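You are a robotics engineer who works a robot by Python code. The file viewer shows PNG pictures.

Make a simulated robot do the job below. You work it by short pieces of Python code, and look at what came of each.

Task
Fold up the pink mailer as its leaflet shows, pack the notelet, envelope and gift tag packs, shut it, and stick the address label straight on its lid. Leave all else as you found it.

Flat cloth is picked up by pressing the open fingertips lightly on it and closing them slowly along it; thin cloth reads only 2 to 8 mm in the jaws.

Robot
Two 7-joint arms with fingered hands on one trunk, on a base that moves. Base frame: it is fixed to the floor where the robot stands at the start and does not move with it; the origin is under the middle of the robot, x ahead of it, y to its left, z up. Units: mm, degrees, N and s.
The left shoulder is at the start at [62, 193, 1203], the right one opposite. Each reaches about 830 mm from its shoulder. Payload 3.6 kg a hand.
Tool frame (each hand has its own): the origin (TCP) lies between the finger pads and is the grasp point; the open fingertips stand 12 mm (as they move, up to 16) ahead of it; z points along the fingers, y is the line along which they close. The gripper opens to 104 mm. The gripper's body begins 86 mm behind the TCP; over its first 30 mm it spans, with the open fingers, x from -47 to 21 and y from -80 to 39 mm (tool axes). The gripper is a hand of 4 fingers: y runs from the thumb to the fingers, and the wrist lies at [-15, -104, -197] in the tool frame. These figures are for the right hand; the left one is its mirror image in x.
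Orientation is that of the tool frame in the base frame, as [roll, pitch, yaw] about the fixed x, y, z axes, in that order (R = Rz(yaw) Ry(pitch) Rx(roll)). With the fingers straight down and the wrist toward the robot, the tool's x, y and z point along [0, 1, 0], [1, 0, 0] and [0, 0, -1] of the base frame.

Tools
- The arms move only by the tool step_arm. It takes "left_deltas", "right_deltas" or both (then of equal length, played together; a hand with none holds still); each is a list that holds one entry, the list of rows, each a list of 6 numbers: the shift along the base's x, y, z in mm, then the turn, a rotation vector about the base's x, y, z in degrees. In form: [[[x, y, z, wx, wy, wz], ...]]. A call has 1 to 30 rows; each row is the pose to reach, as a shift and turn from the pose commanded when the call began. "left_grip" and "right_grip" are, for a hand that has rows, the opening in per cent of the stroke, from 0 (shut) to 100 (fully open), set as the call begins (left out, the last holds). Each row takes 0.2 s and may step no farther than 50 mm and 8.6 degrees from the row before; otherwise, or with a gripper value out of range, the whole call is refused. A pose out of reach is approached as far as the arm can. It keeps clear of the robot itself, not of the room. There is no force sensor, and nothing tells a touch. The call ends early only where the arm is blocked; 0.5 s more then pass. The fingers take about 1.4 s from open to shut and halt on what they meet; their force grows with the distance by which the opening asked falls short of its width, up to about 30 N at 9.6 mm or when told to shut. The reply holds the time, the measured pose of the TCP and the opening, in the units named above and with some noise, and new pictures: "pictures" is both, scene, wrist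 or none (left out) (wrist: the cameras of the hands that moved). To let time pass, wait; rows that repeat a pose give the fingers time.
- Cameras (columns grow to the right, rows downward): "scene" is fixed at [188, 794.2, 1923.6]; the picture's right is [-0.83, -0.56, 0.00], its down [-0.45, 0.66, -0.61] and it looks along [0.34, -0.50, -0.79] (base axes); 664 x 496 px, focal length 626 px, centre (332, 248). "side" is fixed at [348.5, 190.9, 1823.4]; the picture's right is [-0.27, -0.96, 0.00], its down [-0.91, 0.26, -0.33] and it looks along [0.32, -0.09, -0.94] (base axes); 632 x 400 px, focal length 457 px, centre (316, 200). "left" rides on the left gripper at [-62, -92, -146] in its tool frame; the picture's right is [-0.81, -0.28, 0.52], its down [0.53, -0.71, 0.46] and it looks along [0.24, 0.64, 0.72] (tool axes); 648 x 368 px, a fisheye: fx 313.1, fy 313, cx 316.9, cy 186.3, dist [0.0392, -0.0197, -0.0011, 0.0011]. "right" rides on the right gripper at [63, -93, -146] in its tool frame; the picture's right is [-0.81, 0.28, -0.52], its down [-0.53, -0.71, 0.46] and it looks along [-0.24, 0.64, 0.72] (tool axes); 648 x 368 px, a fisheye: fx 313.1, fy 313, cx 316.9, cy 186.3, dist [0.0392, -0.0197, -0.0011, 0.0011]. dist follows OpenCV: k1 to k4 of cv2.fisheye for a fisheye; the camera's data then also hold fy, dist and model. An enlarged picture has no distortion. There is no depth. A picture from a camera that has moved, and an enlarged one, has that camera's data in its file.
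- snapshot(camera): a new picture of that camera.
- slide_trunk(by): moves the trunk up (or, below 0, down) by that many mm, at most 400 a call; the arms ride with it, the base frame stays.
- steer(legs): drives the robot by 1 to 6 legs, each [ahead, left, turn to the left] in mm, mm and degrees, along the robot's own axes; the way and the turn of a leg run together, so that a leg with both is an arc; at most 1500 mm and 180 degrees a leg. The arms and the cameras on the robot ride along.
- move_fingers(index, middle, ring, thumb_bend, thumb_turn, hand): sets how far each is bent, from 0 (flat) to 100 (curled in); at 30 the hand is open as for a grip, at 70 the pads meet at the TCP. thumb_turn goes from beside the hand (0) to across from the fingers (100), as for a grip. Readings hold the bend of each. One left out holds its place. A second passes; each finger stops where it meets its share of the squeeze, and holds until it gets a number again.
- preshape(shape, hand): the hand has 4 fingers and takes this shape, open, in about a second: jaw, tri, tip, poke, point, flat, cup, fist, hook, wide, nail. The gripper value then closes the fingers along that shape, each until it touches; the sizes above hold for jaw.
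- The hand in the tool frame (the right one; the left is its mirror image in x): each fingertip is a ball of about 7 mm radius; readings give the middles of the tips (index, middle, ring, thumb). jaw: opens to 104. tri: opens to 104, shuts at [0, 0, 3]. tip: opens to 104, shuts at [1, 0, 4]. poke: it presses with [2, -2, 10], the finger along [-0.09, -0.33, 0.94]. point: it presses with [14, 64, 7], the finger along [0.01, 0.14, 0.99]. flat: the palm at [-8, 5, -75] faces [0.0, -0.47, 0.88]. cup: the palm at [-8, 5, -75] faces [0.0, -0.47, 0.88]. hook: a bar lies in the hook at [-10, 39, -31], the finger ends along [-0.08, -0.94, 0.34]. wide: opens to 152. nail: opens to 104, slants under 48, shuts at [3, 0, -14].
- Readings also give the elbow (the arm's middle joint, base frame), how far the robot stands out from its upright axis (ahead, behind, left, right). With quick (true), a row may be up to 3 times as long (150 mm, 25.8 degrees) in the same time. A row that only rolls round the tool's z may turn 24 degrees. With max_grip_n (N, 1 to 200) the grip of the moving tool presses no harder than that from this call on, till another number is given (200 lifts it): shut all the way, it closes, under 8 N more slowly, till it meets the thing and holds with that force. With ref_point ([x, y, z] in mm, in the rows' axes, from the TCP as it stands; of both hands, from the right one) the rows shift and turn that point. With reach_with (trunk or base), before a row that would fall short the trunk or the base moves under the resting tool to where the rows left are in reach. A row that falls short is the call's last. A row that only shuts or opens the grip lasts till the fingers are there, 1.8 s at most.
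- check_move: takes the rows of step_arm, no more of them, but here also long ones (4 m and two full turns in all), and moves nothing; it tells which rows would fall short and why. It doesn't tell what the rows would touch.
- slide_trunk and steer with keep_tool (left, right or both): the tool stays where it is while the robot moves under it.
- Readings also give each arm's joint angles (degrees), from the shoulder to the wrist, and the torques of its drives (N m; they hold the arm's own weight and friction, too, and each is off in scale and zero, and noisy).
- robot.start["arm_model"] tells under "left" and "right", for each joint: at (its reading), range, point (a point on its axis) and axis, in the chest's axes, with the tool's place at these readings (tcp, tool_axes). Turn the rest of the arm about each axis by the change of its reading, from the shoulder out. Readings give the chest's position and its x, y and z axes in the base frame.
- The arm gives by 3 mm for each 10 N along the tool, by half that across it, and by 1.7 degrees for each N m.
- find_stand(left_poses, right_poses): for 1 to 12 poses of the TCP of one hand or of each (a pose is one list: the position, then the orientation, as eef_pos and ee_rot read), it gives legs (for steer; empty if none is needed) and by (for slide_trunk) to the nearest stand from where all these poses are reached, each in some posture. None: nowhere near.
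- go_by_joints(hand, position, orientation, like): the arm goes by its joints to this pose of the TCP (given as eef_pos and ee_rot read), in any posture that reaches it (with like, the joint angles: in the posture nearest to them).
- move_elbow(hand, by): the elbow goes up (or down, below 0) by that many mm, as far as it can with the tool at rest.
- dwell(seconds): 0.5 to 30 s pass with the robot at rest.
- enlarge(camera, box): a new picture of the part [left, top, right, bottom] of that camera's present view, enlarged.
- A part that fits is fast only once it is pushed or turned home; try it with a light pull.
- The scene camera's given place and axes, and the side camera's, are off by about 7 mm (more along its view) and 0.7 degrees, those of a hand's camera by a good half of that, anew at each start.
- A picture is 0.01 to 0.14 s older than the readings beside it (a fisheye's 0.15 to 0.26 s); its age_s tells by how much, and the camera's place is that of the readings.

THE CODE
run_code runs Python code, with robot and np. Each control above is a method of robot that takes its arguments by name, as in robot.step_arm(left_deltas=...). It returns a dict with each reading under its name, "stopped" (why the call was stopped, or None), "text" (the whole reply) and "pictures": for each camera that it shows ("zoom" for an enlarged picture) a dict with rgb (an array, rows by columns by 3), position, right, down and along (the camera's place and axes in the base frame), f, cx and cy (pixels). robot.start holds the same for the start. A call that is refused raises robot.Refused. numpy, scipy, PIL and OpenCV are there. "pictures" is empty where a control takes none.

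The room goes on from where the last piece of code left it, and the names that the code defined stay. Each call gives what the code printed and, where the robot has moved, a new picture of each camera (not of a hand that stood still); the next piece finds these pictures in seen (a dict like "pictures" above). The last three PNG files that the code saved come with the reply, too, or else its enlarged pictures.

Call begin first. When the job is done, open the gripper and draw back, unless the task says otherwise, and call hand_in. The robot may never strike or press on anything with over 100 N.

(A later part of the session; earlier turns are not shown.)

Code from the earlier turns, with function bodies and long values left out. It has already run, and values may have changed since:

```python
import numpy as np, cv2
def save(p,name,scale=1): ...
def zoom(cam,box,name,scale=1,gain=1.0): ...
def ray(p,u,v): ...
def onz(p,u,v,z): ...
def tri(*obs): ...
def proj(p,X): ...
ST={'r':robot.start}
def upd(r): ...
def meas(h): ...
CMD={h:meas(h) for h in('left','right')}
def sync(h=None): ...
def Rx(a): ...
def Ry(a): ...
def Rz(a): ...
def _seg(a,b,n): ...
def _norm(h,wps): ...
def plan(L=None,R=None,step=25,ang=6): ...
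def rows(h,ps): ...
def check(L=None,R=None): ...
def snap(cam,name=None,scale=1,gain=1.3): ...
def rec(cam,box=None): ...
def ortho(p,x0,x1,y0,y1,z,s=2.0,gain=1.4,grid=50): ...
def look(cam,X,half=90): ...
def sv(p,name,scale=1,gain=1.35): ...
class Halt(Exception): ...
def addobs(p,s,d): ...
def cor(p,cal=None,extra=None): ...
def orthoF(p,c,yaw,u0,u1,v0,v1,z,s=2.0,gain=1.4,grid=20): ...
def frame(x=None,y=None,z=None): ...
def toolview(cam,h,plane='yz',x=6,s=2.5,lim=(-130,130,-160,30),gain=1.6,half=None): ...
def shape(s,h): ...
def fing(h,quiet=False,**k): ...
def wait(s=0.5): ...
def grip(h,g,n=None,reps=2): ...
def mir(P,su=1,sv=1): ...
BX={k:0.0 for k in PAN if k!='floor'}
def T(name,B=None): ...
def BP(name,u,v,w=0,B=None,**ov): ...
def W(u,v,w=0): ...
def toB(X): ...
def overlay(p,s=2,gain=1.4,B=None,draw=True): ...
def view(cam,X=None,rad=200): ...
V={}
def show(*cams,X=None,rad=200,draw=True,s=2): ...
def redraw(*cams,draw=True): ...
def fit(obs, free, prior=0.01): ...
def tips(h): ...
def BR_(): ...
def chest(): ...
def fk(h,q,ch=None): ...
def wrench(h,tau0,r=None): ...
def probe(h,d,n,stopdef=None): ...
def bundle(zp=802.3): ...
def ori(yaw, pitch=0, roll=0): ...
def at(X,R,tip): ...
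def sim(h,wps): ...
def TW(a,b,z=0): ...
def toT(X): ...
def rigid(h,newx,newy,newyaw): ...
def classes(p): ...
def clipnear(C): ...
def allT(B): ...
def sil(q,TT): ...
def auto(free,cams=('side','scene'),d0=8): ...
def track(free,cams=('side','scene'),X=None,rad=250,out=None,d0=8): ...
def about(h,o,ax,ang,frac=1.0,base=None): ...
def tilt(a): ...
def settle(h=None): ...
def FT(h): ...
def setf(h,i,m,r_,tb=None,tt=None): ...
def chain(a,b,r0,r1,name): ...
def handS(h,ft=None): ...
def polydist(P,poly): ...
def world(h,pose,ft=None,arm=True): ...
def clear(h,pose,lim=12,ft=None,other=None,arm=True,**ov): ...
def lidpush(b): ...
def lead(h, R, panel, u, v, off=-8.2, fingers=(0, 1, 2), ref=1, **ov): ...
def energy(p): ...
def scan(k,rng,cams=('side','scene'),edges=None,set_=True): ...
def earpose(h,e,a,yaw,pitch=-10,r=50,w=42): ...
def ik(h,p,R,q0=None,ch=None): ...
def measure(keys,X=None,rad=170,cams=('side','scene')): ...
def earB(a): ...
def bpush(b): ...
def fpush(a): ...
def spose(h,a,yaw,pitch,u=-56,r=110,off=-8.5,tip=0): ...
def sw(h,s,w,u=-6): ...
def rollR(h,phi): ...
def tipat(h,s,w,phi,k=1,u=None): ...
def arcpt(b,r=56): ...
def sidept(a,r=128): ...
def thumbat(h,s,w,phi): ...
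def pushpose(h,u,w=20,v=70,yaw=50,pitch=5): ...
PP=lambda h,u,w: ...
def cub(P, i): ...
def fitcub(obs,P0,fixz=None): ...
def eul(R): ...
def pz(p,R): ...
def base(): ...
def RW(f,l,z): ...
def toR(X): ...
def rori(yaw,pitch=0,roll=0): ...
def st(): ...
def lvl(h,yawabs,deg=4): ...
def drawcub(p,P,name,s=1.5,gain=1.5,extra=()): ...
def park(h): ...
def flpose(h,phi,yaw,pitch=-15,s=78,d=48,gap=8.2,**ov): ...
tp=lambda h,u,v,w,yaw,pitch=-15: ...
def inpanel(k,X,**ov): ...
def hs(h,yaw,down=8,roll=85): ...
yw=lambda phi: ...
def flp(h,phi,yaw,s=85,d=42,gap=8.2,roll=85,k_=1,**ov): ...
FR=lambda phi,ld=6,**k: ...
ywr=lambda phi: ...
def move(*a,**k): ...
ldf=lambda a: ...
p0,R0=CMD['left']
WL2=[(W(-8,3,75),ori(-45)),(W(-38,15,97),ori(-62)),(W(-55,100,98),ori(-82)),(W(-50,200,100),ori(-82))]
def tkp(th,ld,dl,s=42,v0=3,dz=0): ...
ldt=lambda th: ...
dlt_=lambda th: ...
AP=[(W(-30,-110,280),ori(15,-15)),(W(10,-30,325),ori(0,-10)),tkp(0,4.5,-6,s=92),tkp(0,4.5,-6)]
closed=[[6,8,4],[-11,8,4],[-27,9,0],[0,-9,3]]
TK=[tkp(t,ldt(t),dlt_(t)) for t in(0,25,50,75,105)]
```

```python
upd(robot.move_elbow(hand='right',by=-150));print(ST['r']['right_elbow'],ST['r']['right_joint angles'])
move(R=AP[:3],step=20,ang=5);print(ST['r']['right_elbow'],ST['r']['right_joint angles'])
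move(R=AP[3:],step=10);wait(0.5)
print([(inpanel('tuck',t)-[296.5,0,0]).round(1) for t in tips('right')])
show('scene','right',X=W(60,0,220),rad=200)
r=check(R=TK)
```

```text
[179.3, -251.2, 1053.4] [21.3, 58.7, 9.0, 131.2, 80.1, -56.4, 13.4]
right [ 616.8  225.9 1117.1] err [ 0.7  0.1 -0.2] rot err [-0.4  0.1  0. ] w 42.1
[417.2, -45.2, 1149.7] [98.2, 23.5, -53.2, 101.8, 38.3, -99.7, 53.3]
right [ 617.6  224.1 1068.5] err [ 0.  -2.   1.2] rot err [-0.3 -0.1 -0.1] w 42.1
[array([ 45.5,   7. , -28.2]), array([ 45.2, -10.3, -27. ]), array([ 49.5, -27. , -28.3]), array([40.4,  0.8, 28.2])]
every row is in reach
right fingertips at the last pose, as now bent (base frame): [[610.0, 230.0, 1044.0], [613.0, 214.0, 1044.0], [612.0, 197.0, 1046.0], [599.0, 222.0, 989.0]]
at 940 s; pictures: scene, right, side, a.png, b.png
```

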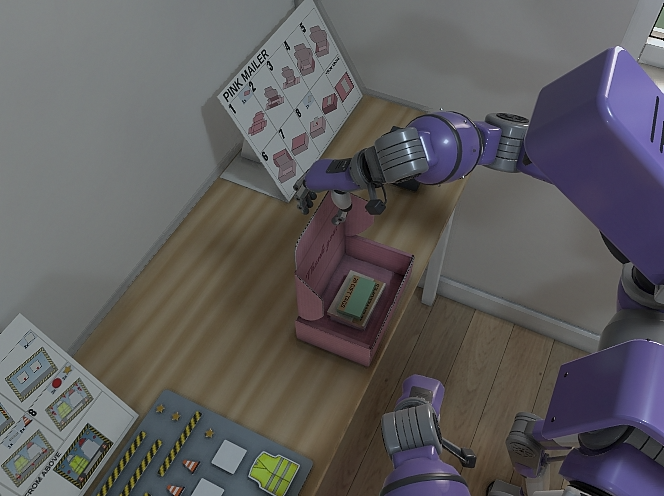

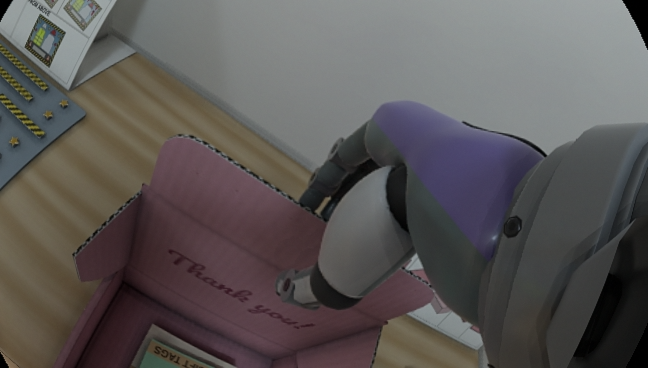

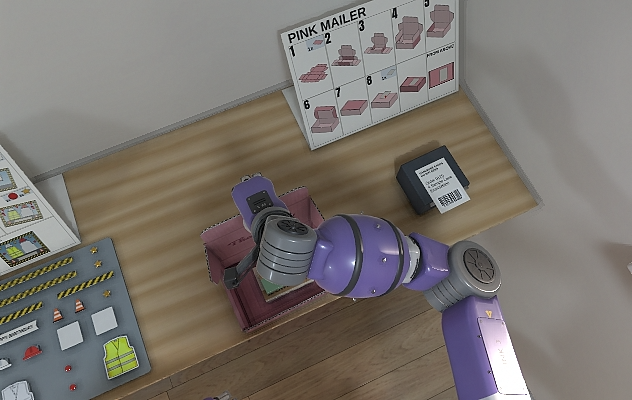

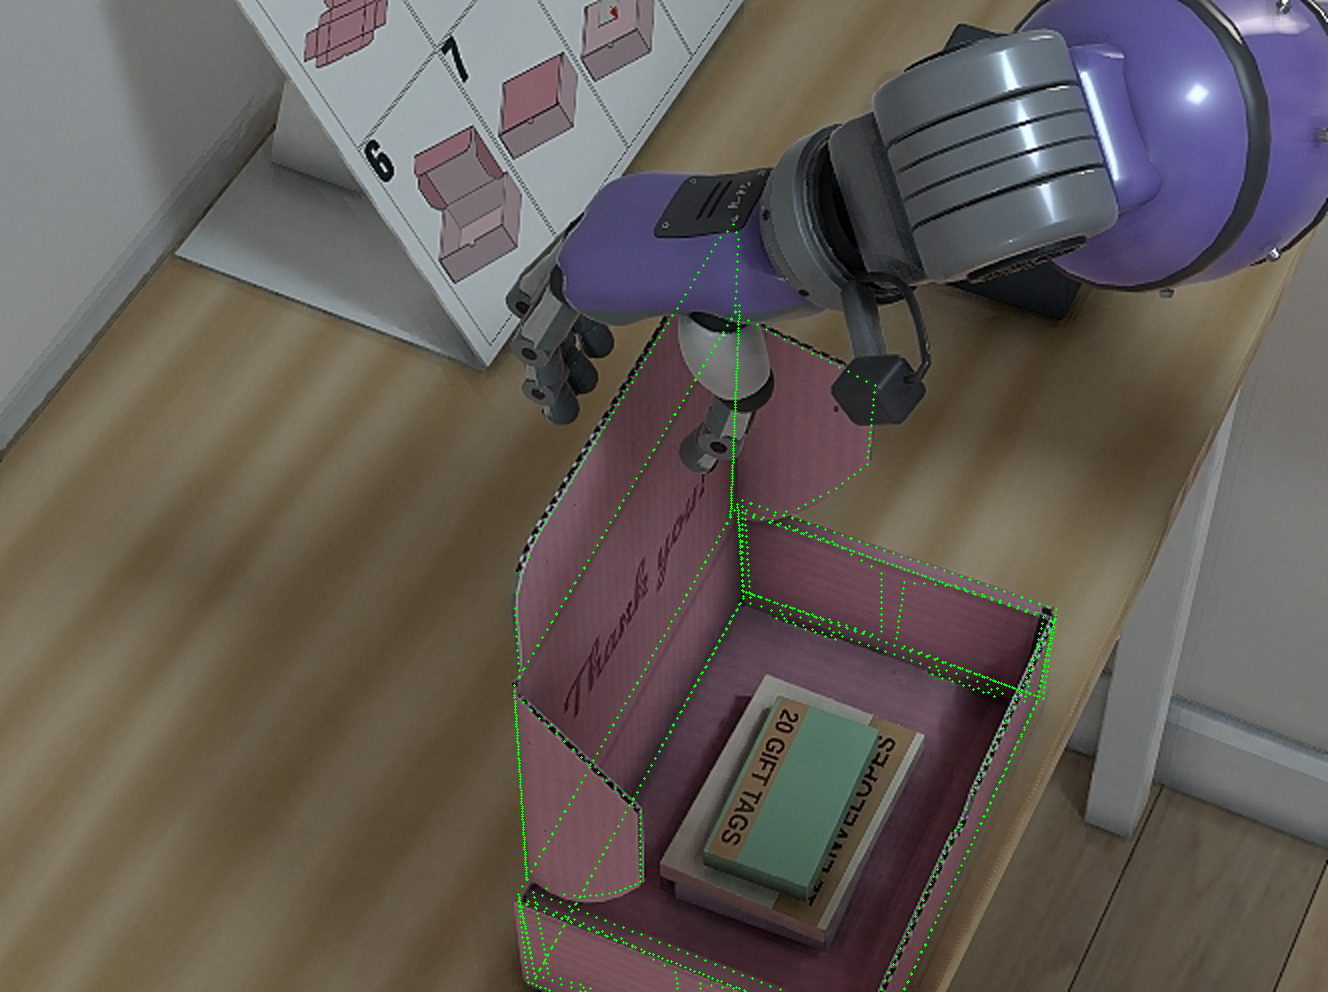

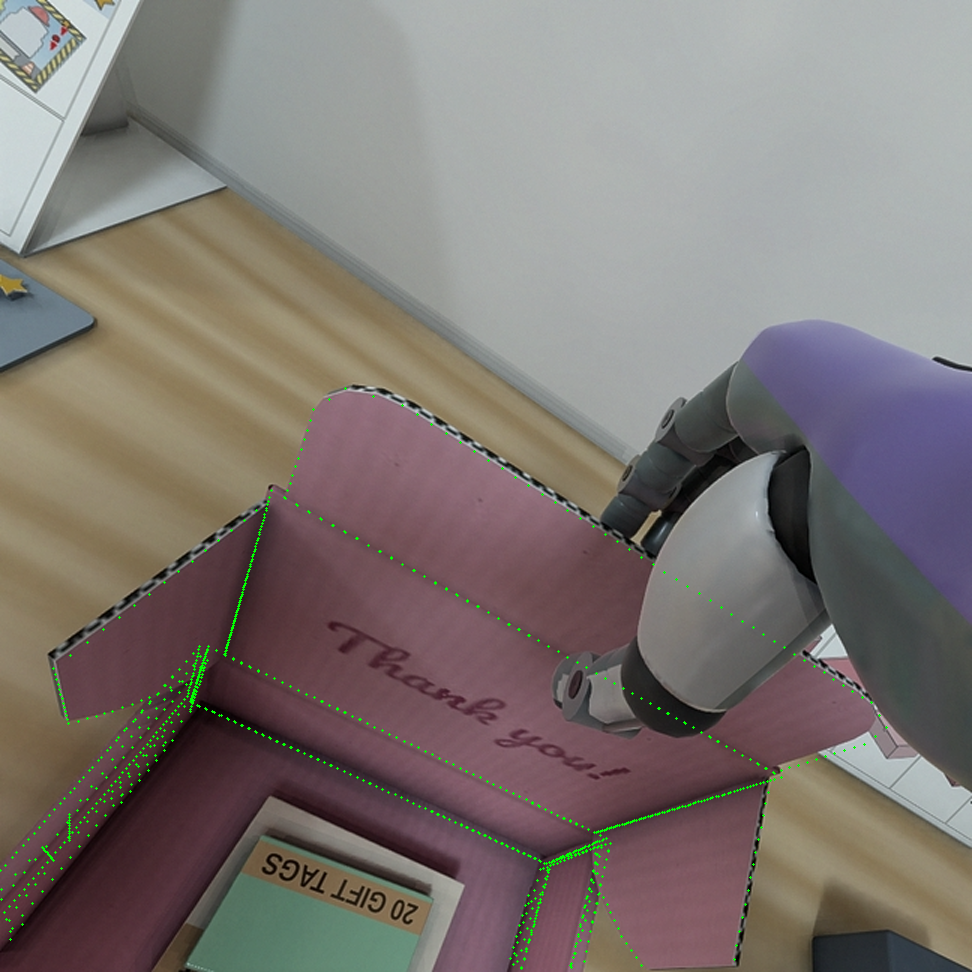

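```python
grip('right',0,20,6);settle('right')
move(R=[tkp(t,ldt(t),dlt_(t)) for t in range(0,46,3)],step=5,ang=3.5);wait(0.5)
BX.update(tuck=45,lid=float(ldt(45)));track(['lid','tuck'],X=W(50,0,150),rad=210,d0=4,out=['scene'])
print([(inpanel('tuck',t)-[296.5,0,0]).round(1) for t in tips('right')],FT('right'))
V['right']=view('right',W(60,30,200),200);save(overlay(V['right'],1.5,draw=True),'b.png')
```

```text
right w 0.1 [71.0, 71.0, 71.0, 68.0, 100.0] [[9.3, 1.9, 4.4], [-10.7, 3.8, 2.2], [-28.0, 3.2, -0.5], [0.3, -9.9, 1.3]] 
right [71.0, 71.0, 71.0, 68.0, 100.0] [[9.3, 1.9, 4.4], [-10.7, 3.8, 2.2], [-28.0, 3.2, -0.5], [0.3, -9.9, 1.3]]
right [ 592.6  219.8 1061.6] err [-1.6 -2.2  7.3] rot err [ 0.1 -0.2  0.1] w 0.8
auto {'x': 546.6, 'y': 212.4, 'yaw': 8.4, 'lid': 7.2, 'tuck': 45.5} 4894 T [571.9 130. ]
[array([ 38.2,   7.2, -22.3]), array([ 38.9,  -8.9, -22.8]), array([ 41.6, -26.1, -23.1]), array([40.1, -0.1, -9.9])] [[  6.4   5.7   4. ]
 [ -9.7   5.8   2.9]
 [-26.8   5.8  -0.2]
 [ -0.6  -6.9   2.2]]
at 949 s; pictures: scene, right, side, a.png, b.png
```

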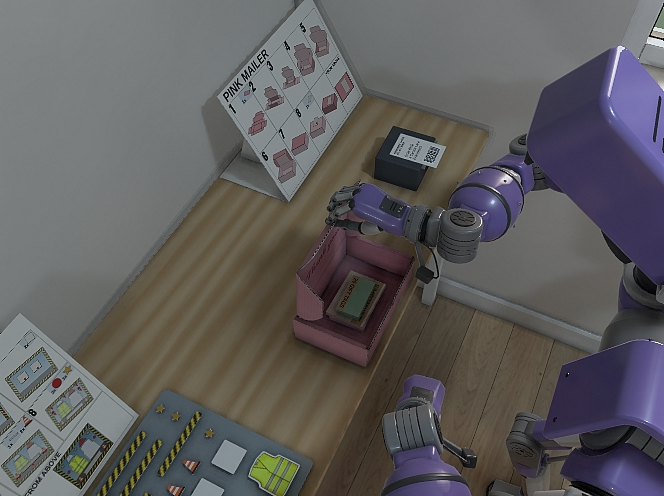

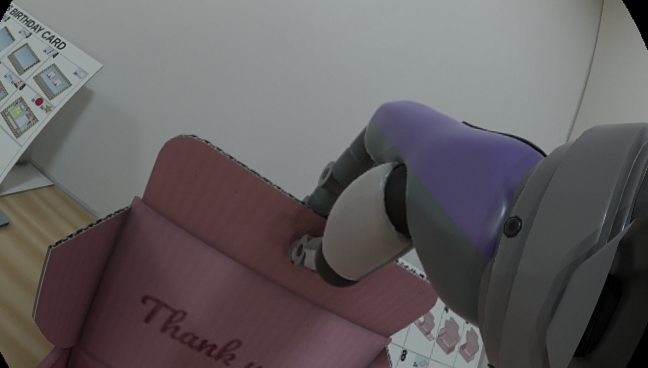

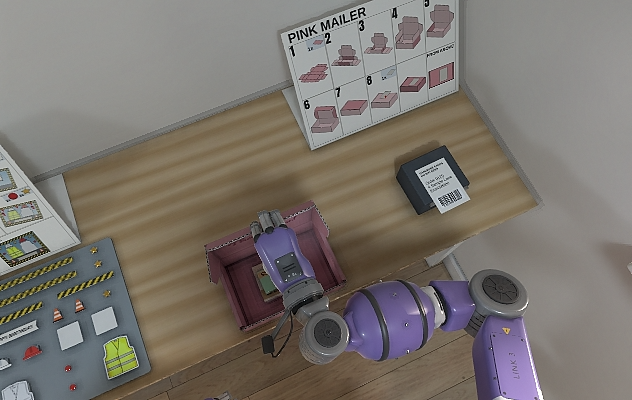

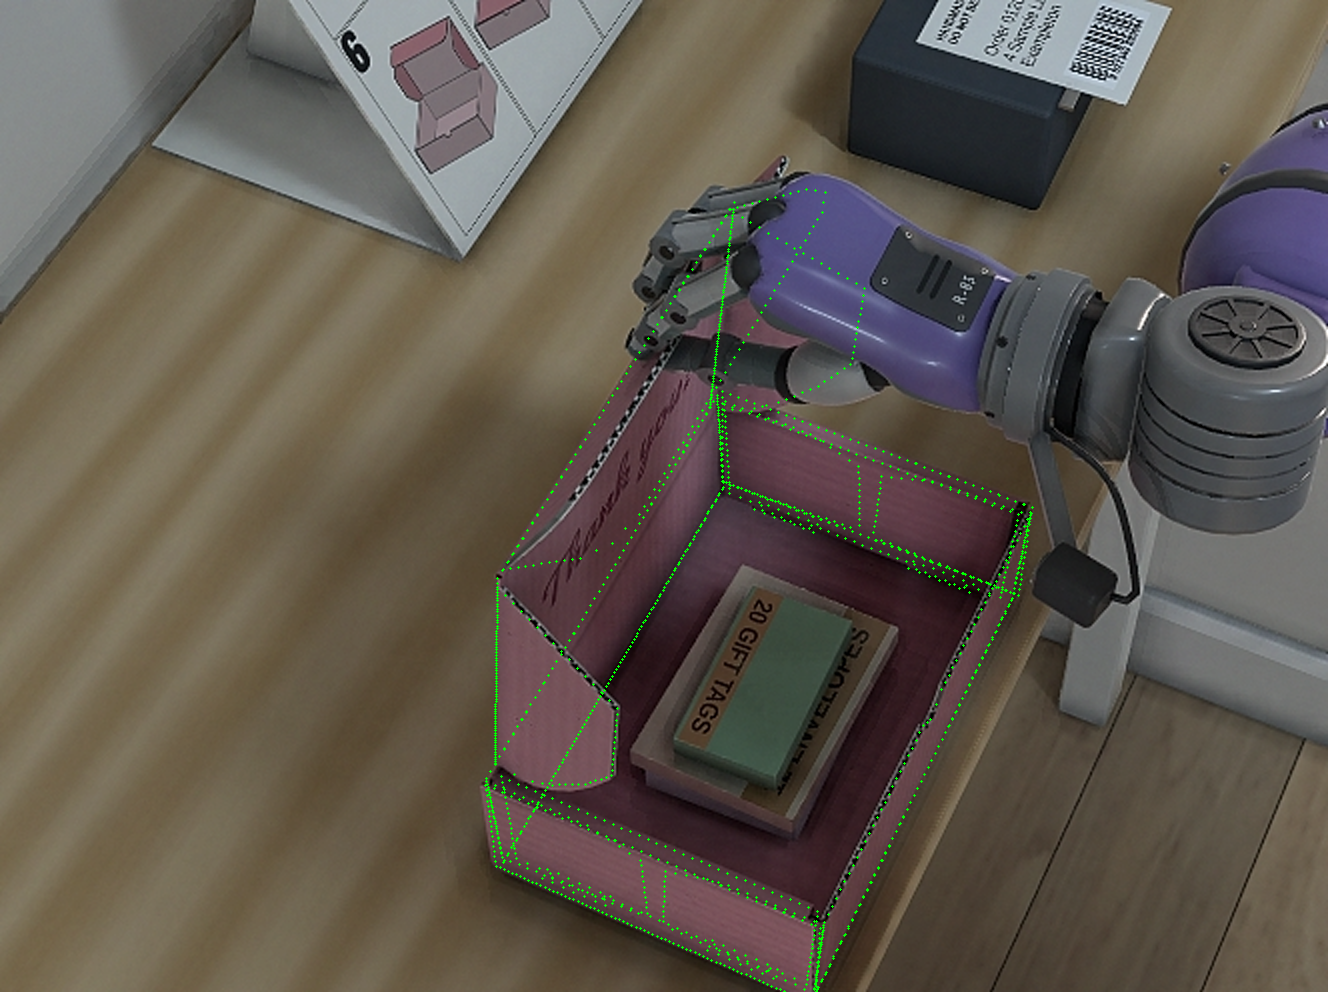

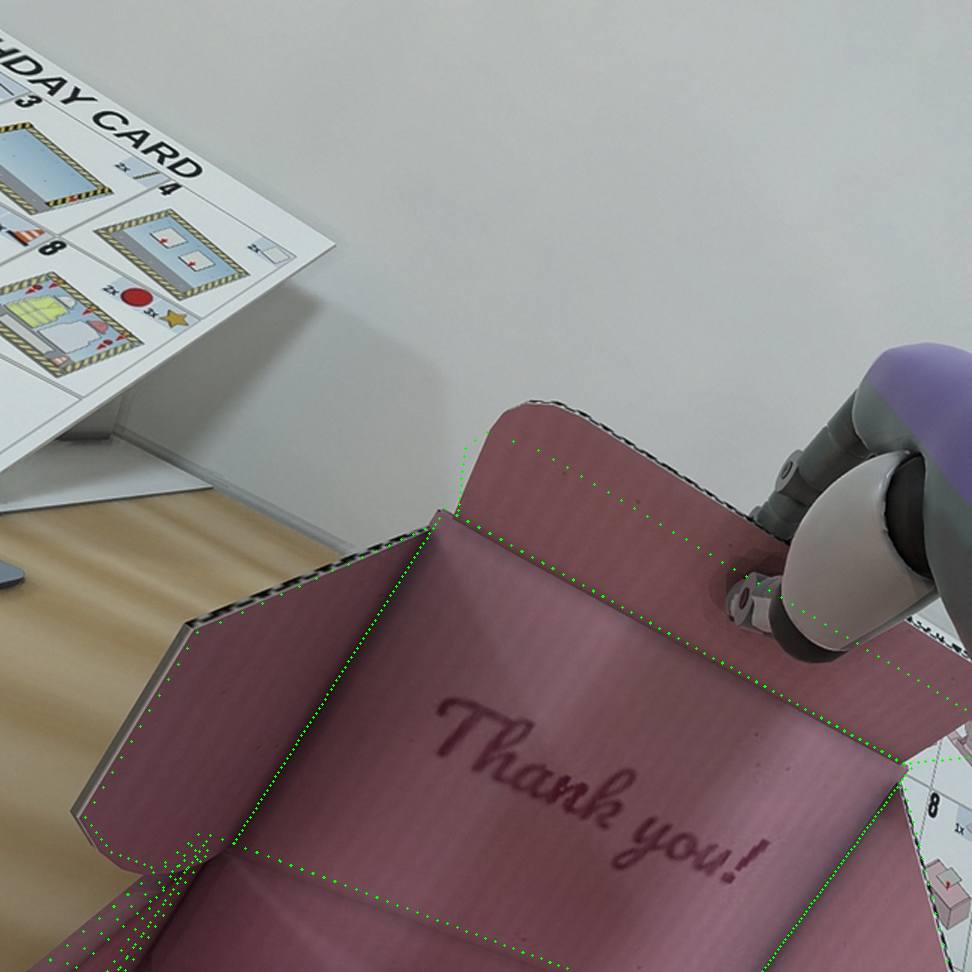

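```python
BXm=dict(BX);BX.update(x=546.1,y=210.5,yaw=10.0)
P1=[tkp(t,ldt(t),dlt_(t)) for t in range(48,76,3)];P2=[tkp(t,ldt(t),dlt_(t)) for t in range(78,106,3)]
BX.update(BXm)
move(R=P1,step=4,ang=3);wait(0.5)
def tuck_from_pinch():
    c=(tips('right')[0]+tips('right')[1])/4+tips('right')[3]/2;q=inpanel('lid',c)-[296.5,0,0];return np.degrees(np.arctan2(q[2],q[0])),np.hypot(q[0],q[2])
BX.update(tuck=70,lid=0);track(['lid'],X=W(50,0,150),rad=210,d0=4,out=[]);print(tuck_from_pinch());BX['tuck']=float(tuck_from_pinch()[0]);redraw('scene')
V['right']=view('right',W(60,30,200),200);save(overlay(V['right'],1.5,draw=True),'b.png')
```

```text
right [ 593.6  221.2 1041.9] err [-0.3 -0.8  4.7] rot err [ 0.2 -0.3  0.3] w 0.8
auto {'x': 548.2, 'y': 212.9, 'yaw': 8.5, 'lid': 0.3} 4675 T [573.5 130.2]
(np.float64(67.64469208549605), np.float64(41.909338428863286))
at 952 s; pictures: scene, right, side, a.png, b.png
```

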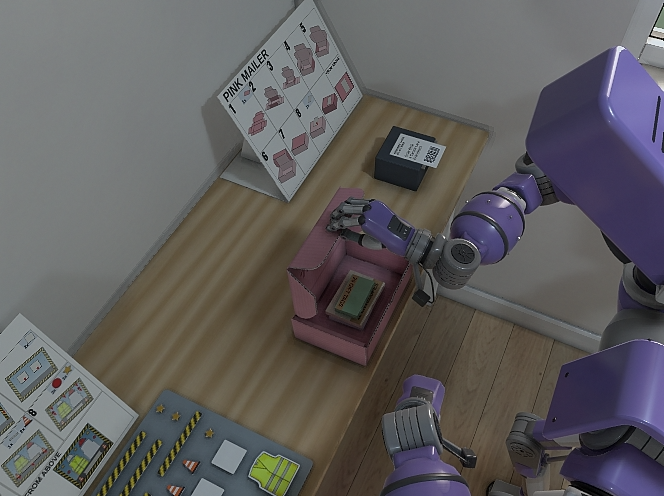

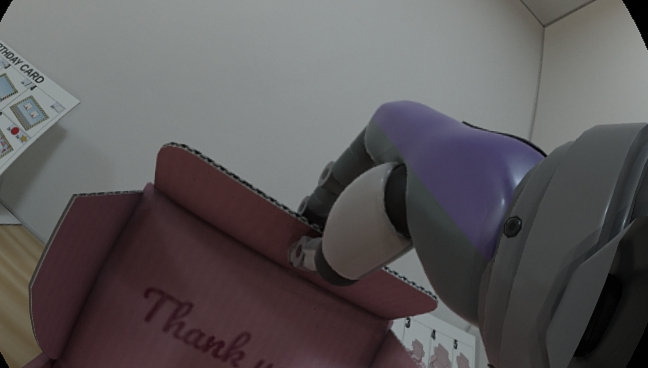

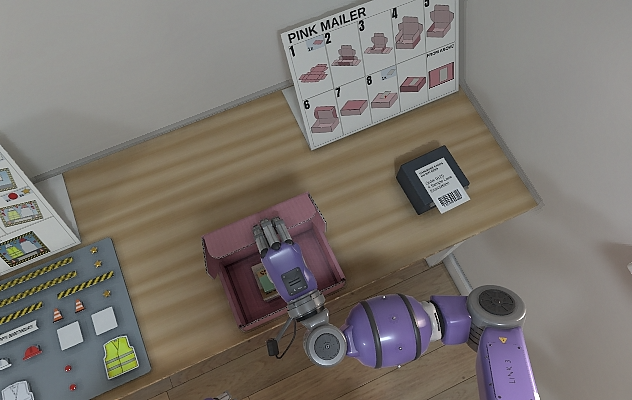

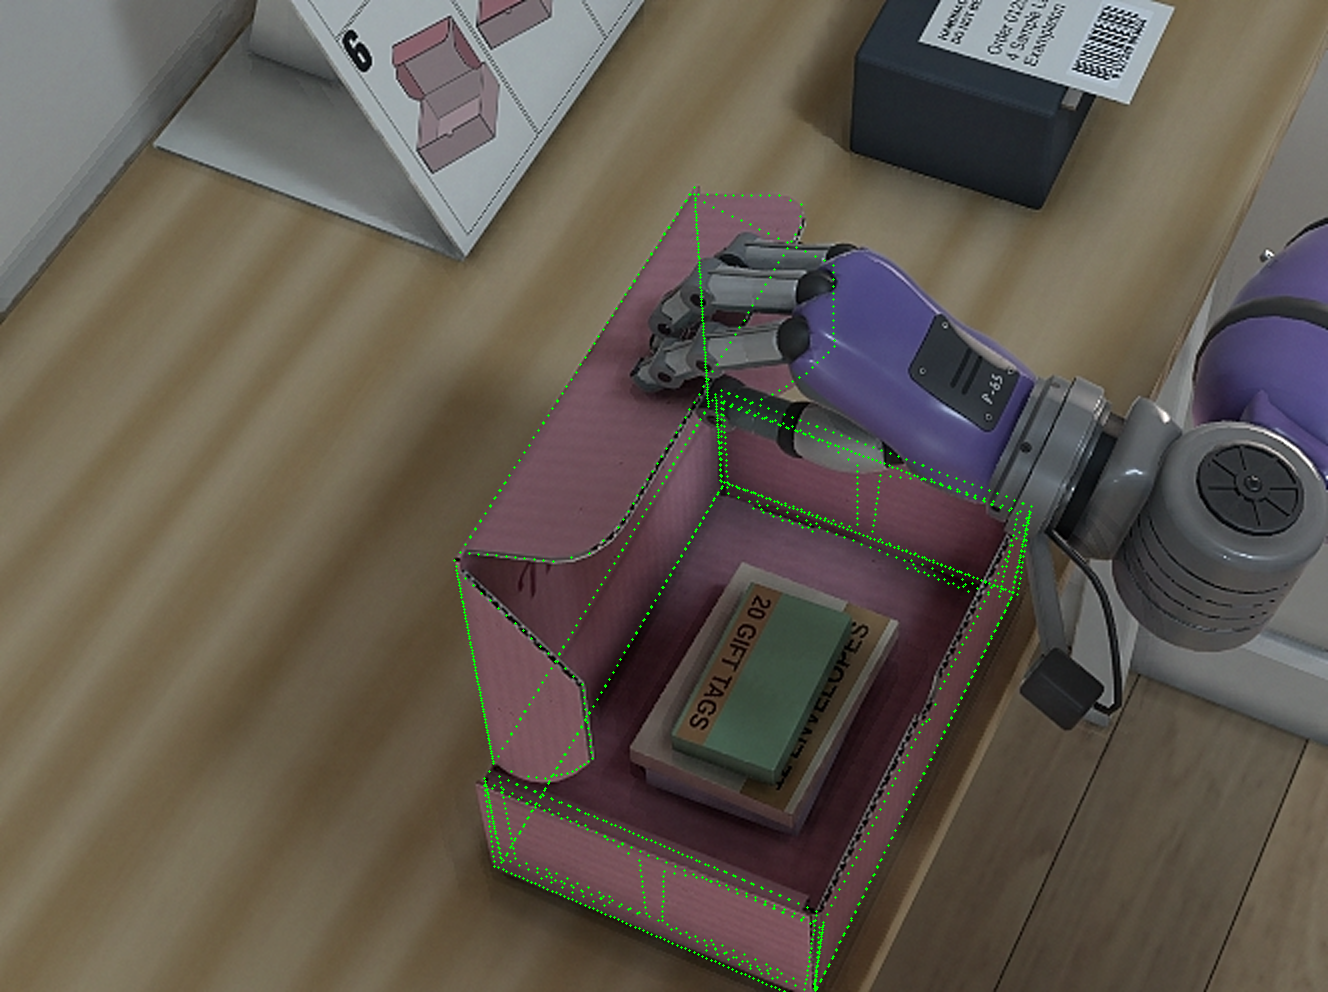

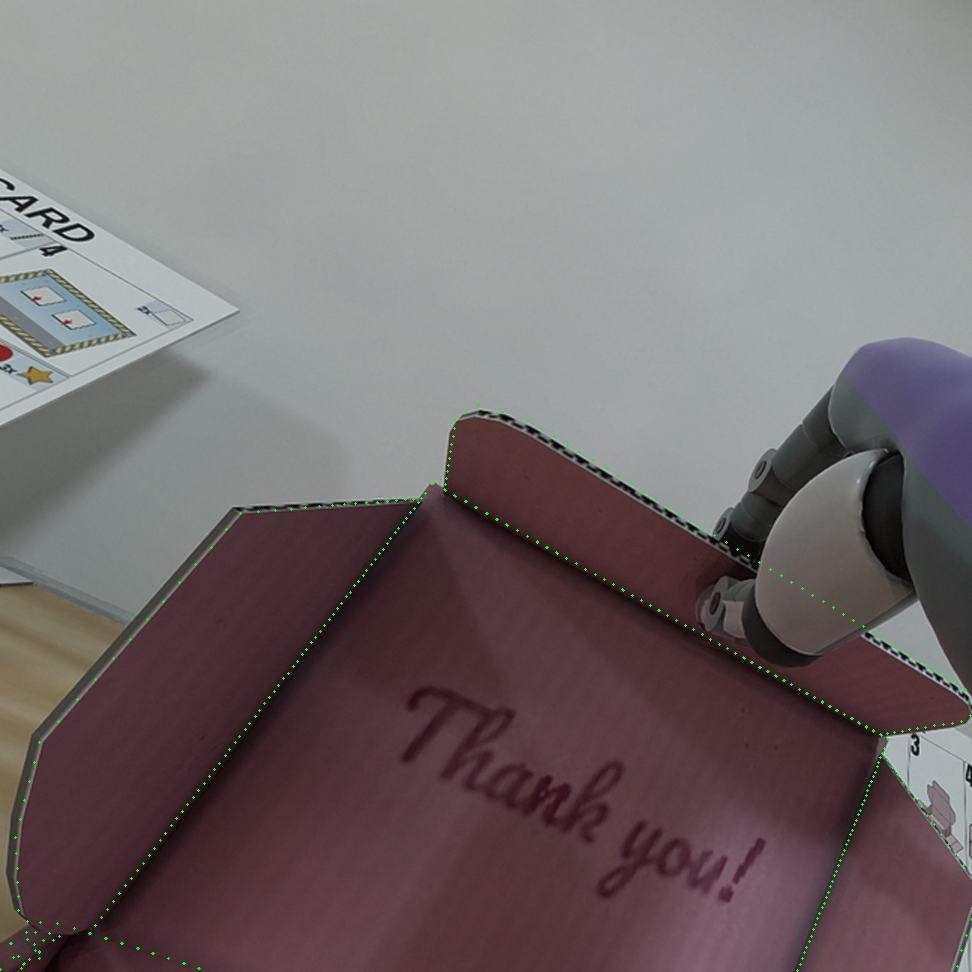

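```python
move(R=P2,step=4,ang=3);wait(0.5)
BX.update(tuck=100,lid=-4);track(['lid','B'],X=W(50,0,150),rad=210,d0=3,out=[]);print(tuck_from_pinch());BX['tuck']=float(tuck_from_pinch()[0]);redraw('scene','side')
V['right']=view('right',W(60,30,200),200);save(overlay(V['right'],1.5,draw=True),'c.png')
```

```text
right [ 601.4  222.2 1021.9] err [-0.2 -1.1  5.6] rot err [ 0.3 -0.3 -0.3] w 0.7
auto {'x': 550.5, 'y': 213.1, 'yaw': 8.2, 'lid': -4.0, 'B': 87.5} 4884 T [575.8 130.1]
(np.float64(100.45169603514891), np.float64(42.90950994978492))
at 955 s; pictures: scene, right, side, a.png, b.png, c.png
```

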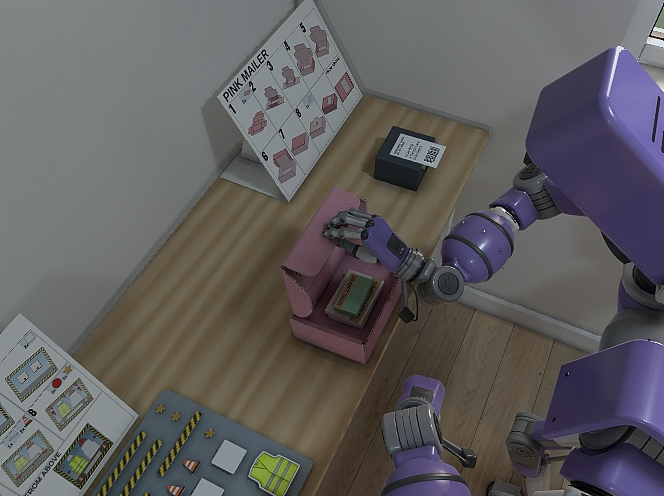

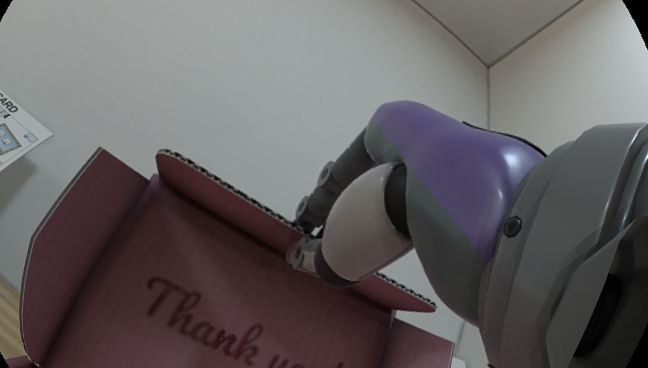

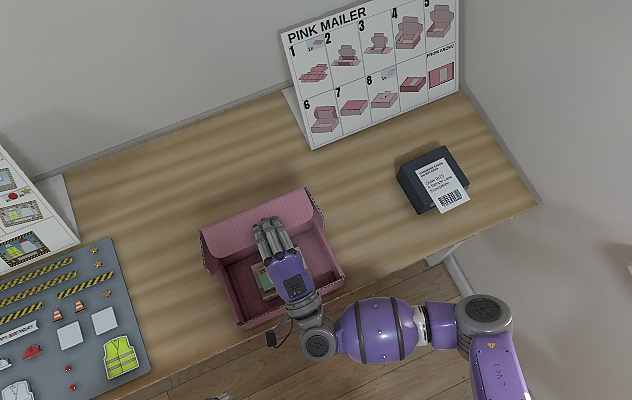

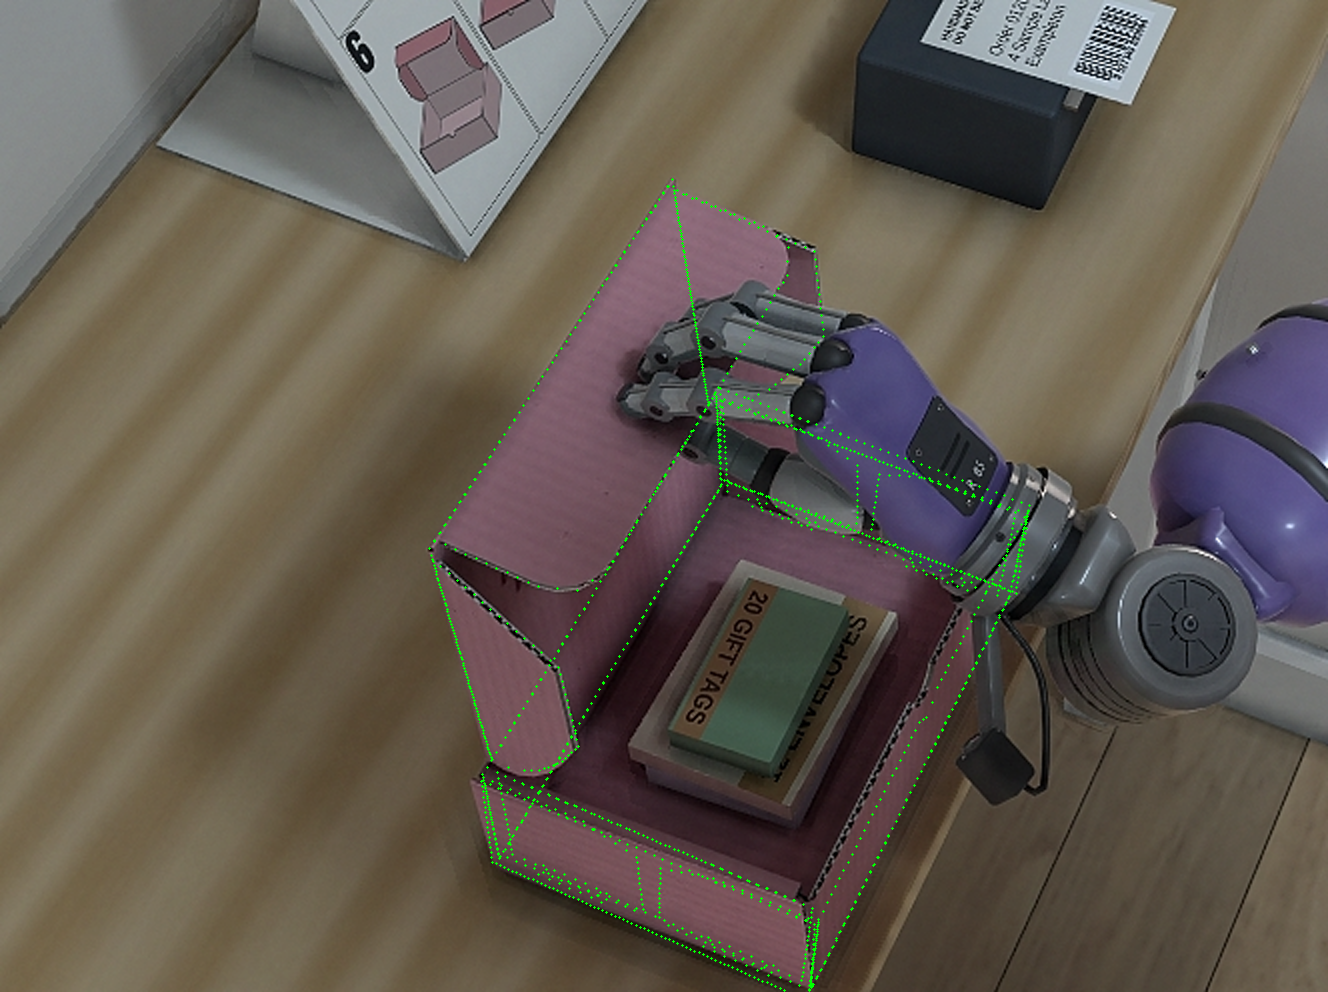

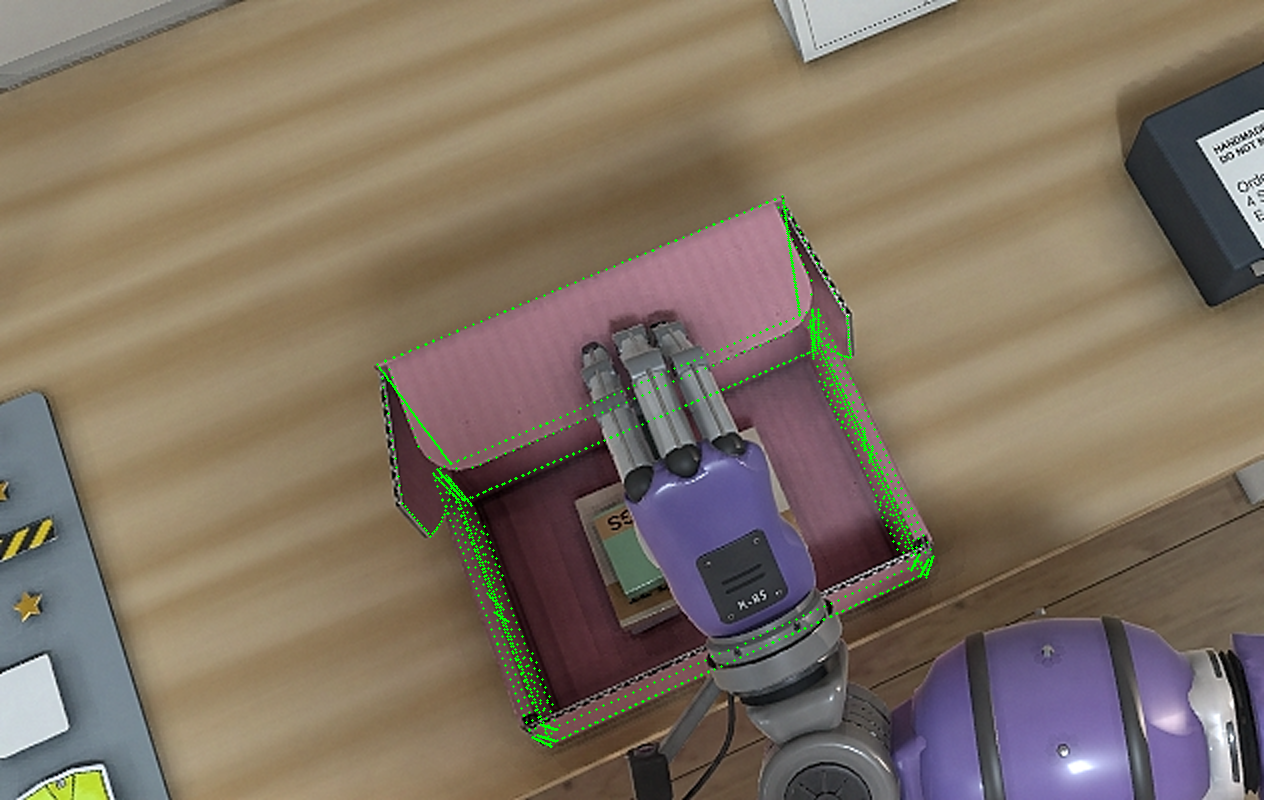

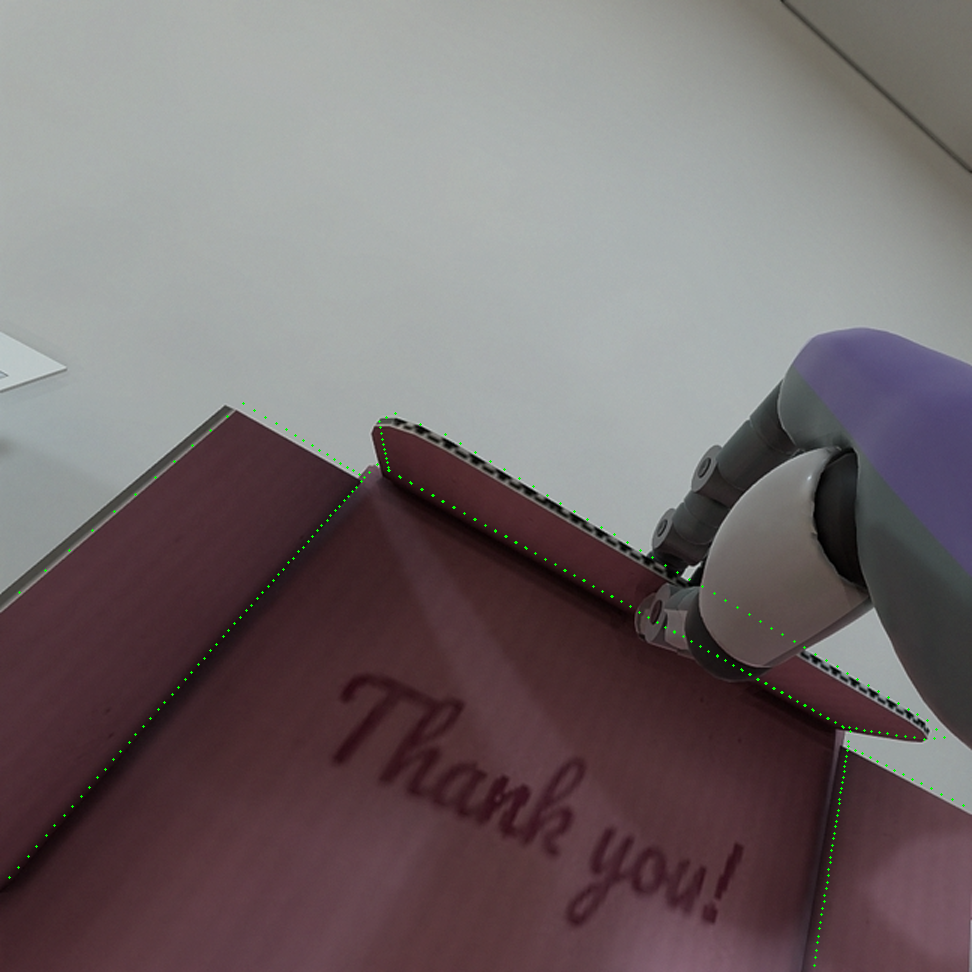

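```python
BXm=dict(BX);BX.update(x=547.5,y=211,yaw=10.0,B=87.25)
P3=[tkp(t,np.interp(t,[72,102],[1,-5]),dlt_(t)) for t in range(102,71,-5)]
BX.update(BXm)
move(R=P3,step=5,ang=3);wait(0.5)
grip('right',45,200,6);settle('right')
p0,R0=CMD['right'];zt=R0.apply([0,0,1])
move(R=[(p0-55*zt,R0)],step=12)
move(R=[(p0-70*zt+Rz(8).apply([-10,-150,0]),R0)],step=25)
BX.update(tuck=75,lid=0);track(['lid','B','tuck','flL','flR'],X=W(30,0,130),rad=210,d0=3)
```

```text
right [ 587.8  221.8 1037.9] err [0.2 0.7 0.4] rot err [0.1 0.2 0.2] w 0.1
right w 46.6 [52.0, 52.0, 52.0, 52.0, 100.0] [[5.3, 31.3, 3.3], [-11.0, 29.4, 3.9], [-28.7, 30.1, -0.5], [-0.4, -31.8, 2.3]] 
right [52.0, 52.0, 52.0, 52.0, 100.0] [[5.3, 31.3, 3.3], [-11.0, 29.4, 3.9], [-28.7, 30.1, -0.5], [-0.4, -31.8, 2.3]]
right [ 539.3  212.2 1060.8] err [ 0.6 -0.3 -0.3] rot err [0.1 0.2 0.1] w 46.6
right [ 537.    59.2 1067.2] err [ 0.7 -1.  -0.3] rot err [0.1 0.2 0.2] w 46.6
auto {'x': 548.0, 'y': 213.7, 'yaw': 8.5, 'lid': 2.9, 'B': 88.0, 'tuck': 64.7, 'flL': 76.5, 'flR': 83.9} 5755 T [573.4 131. ]
at 963 s; pictures: scene, right, side, a.png, b.png
```

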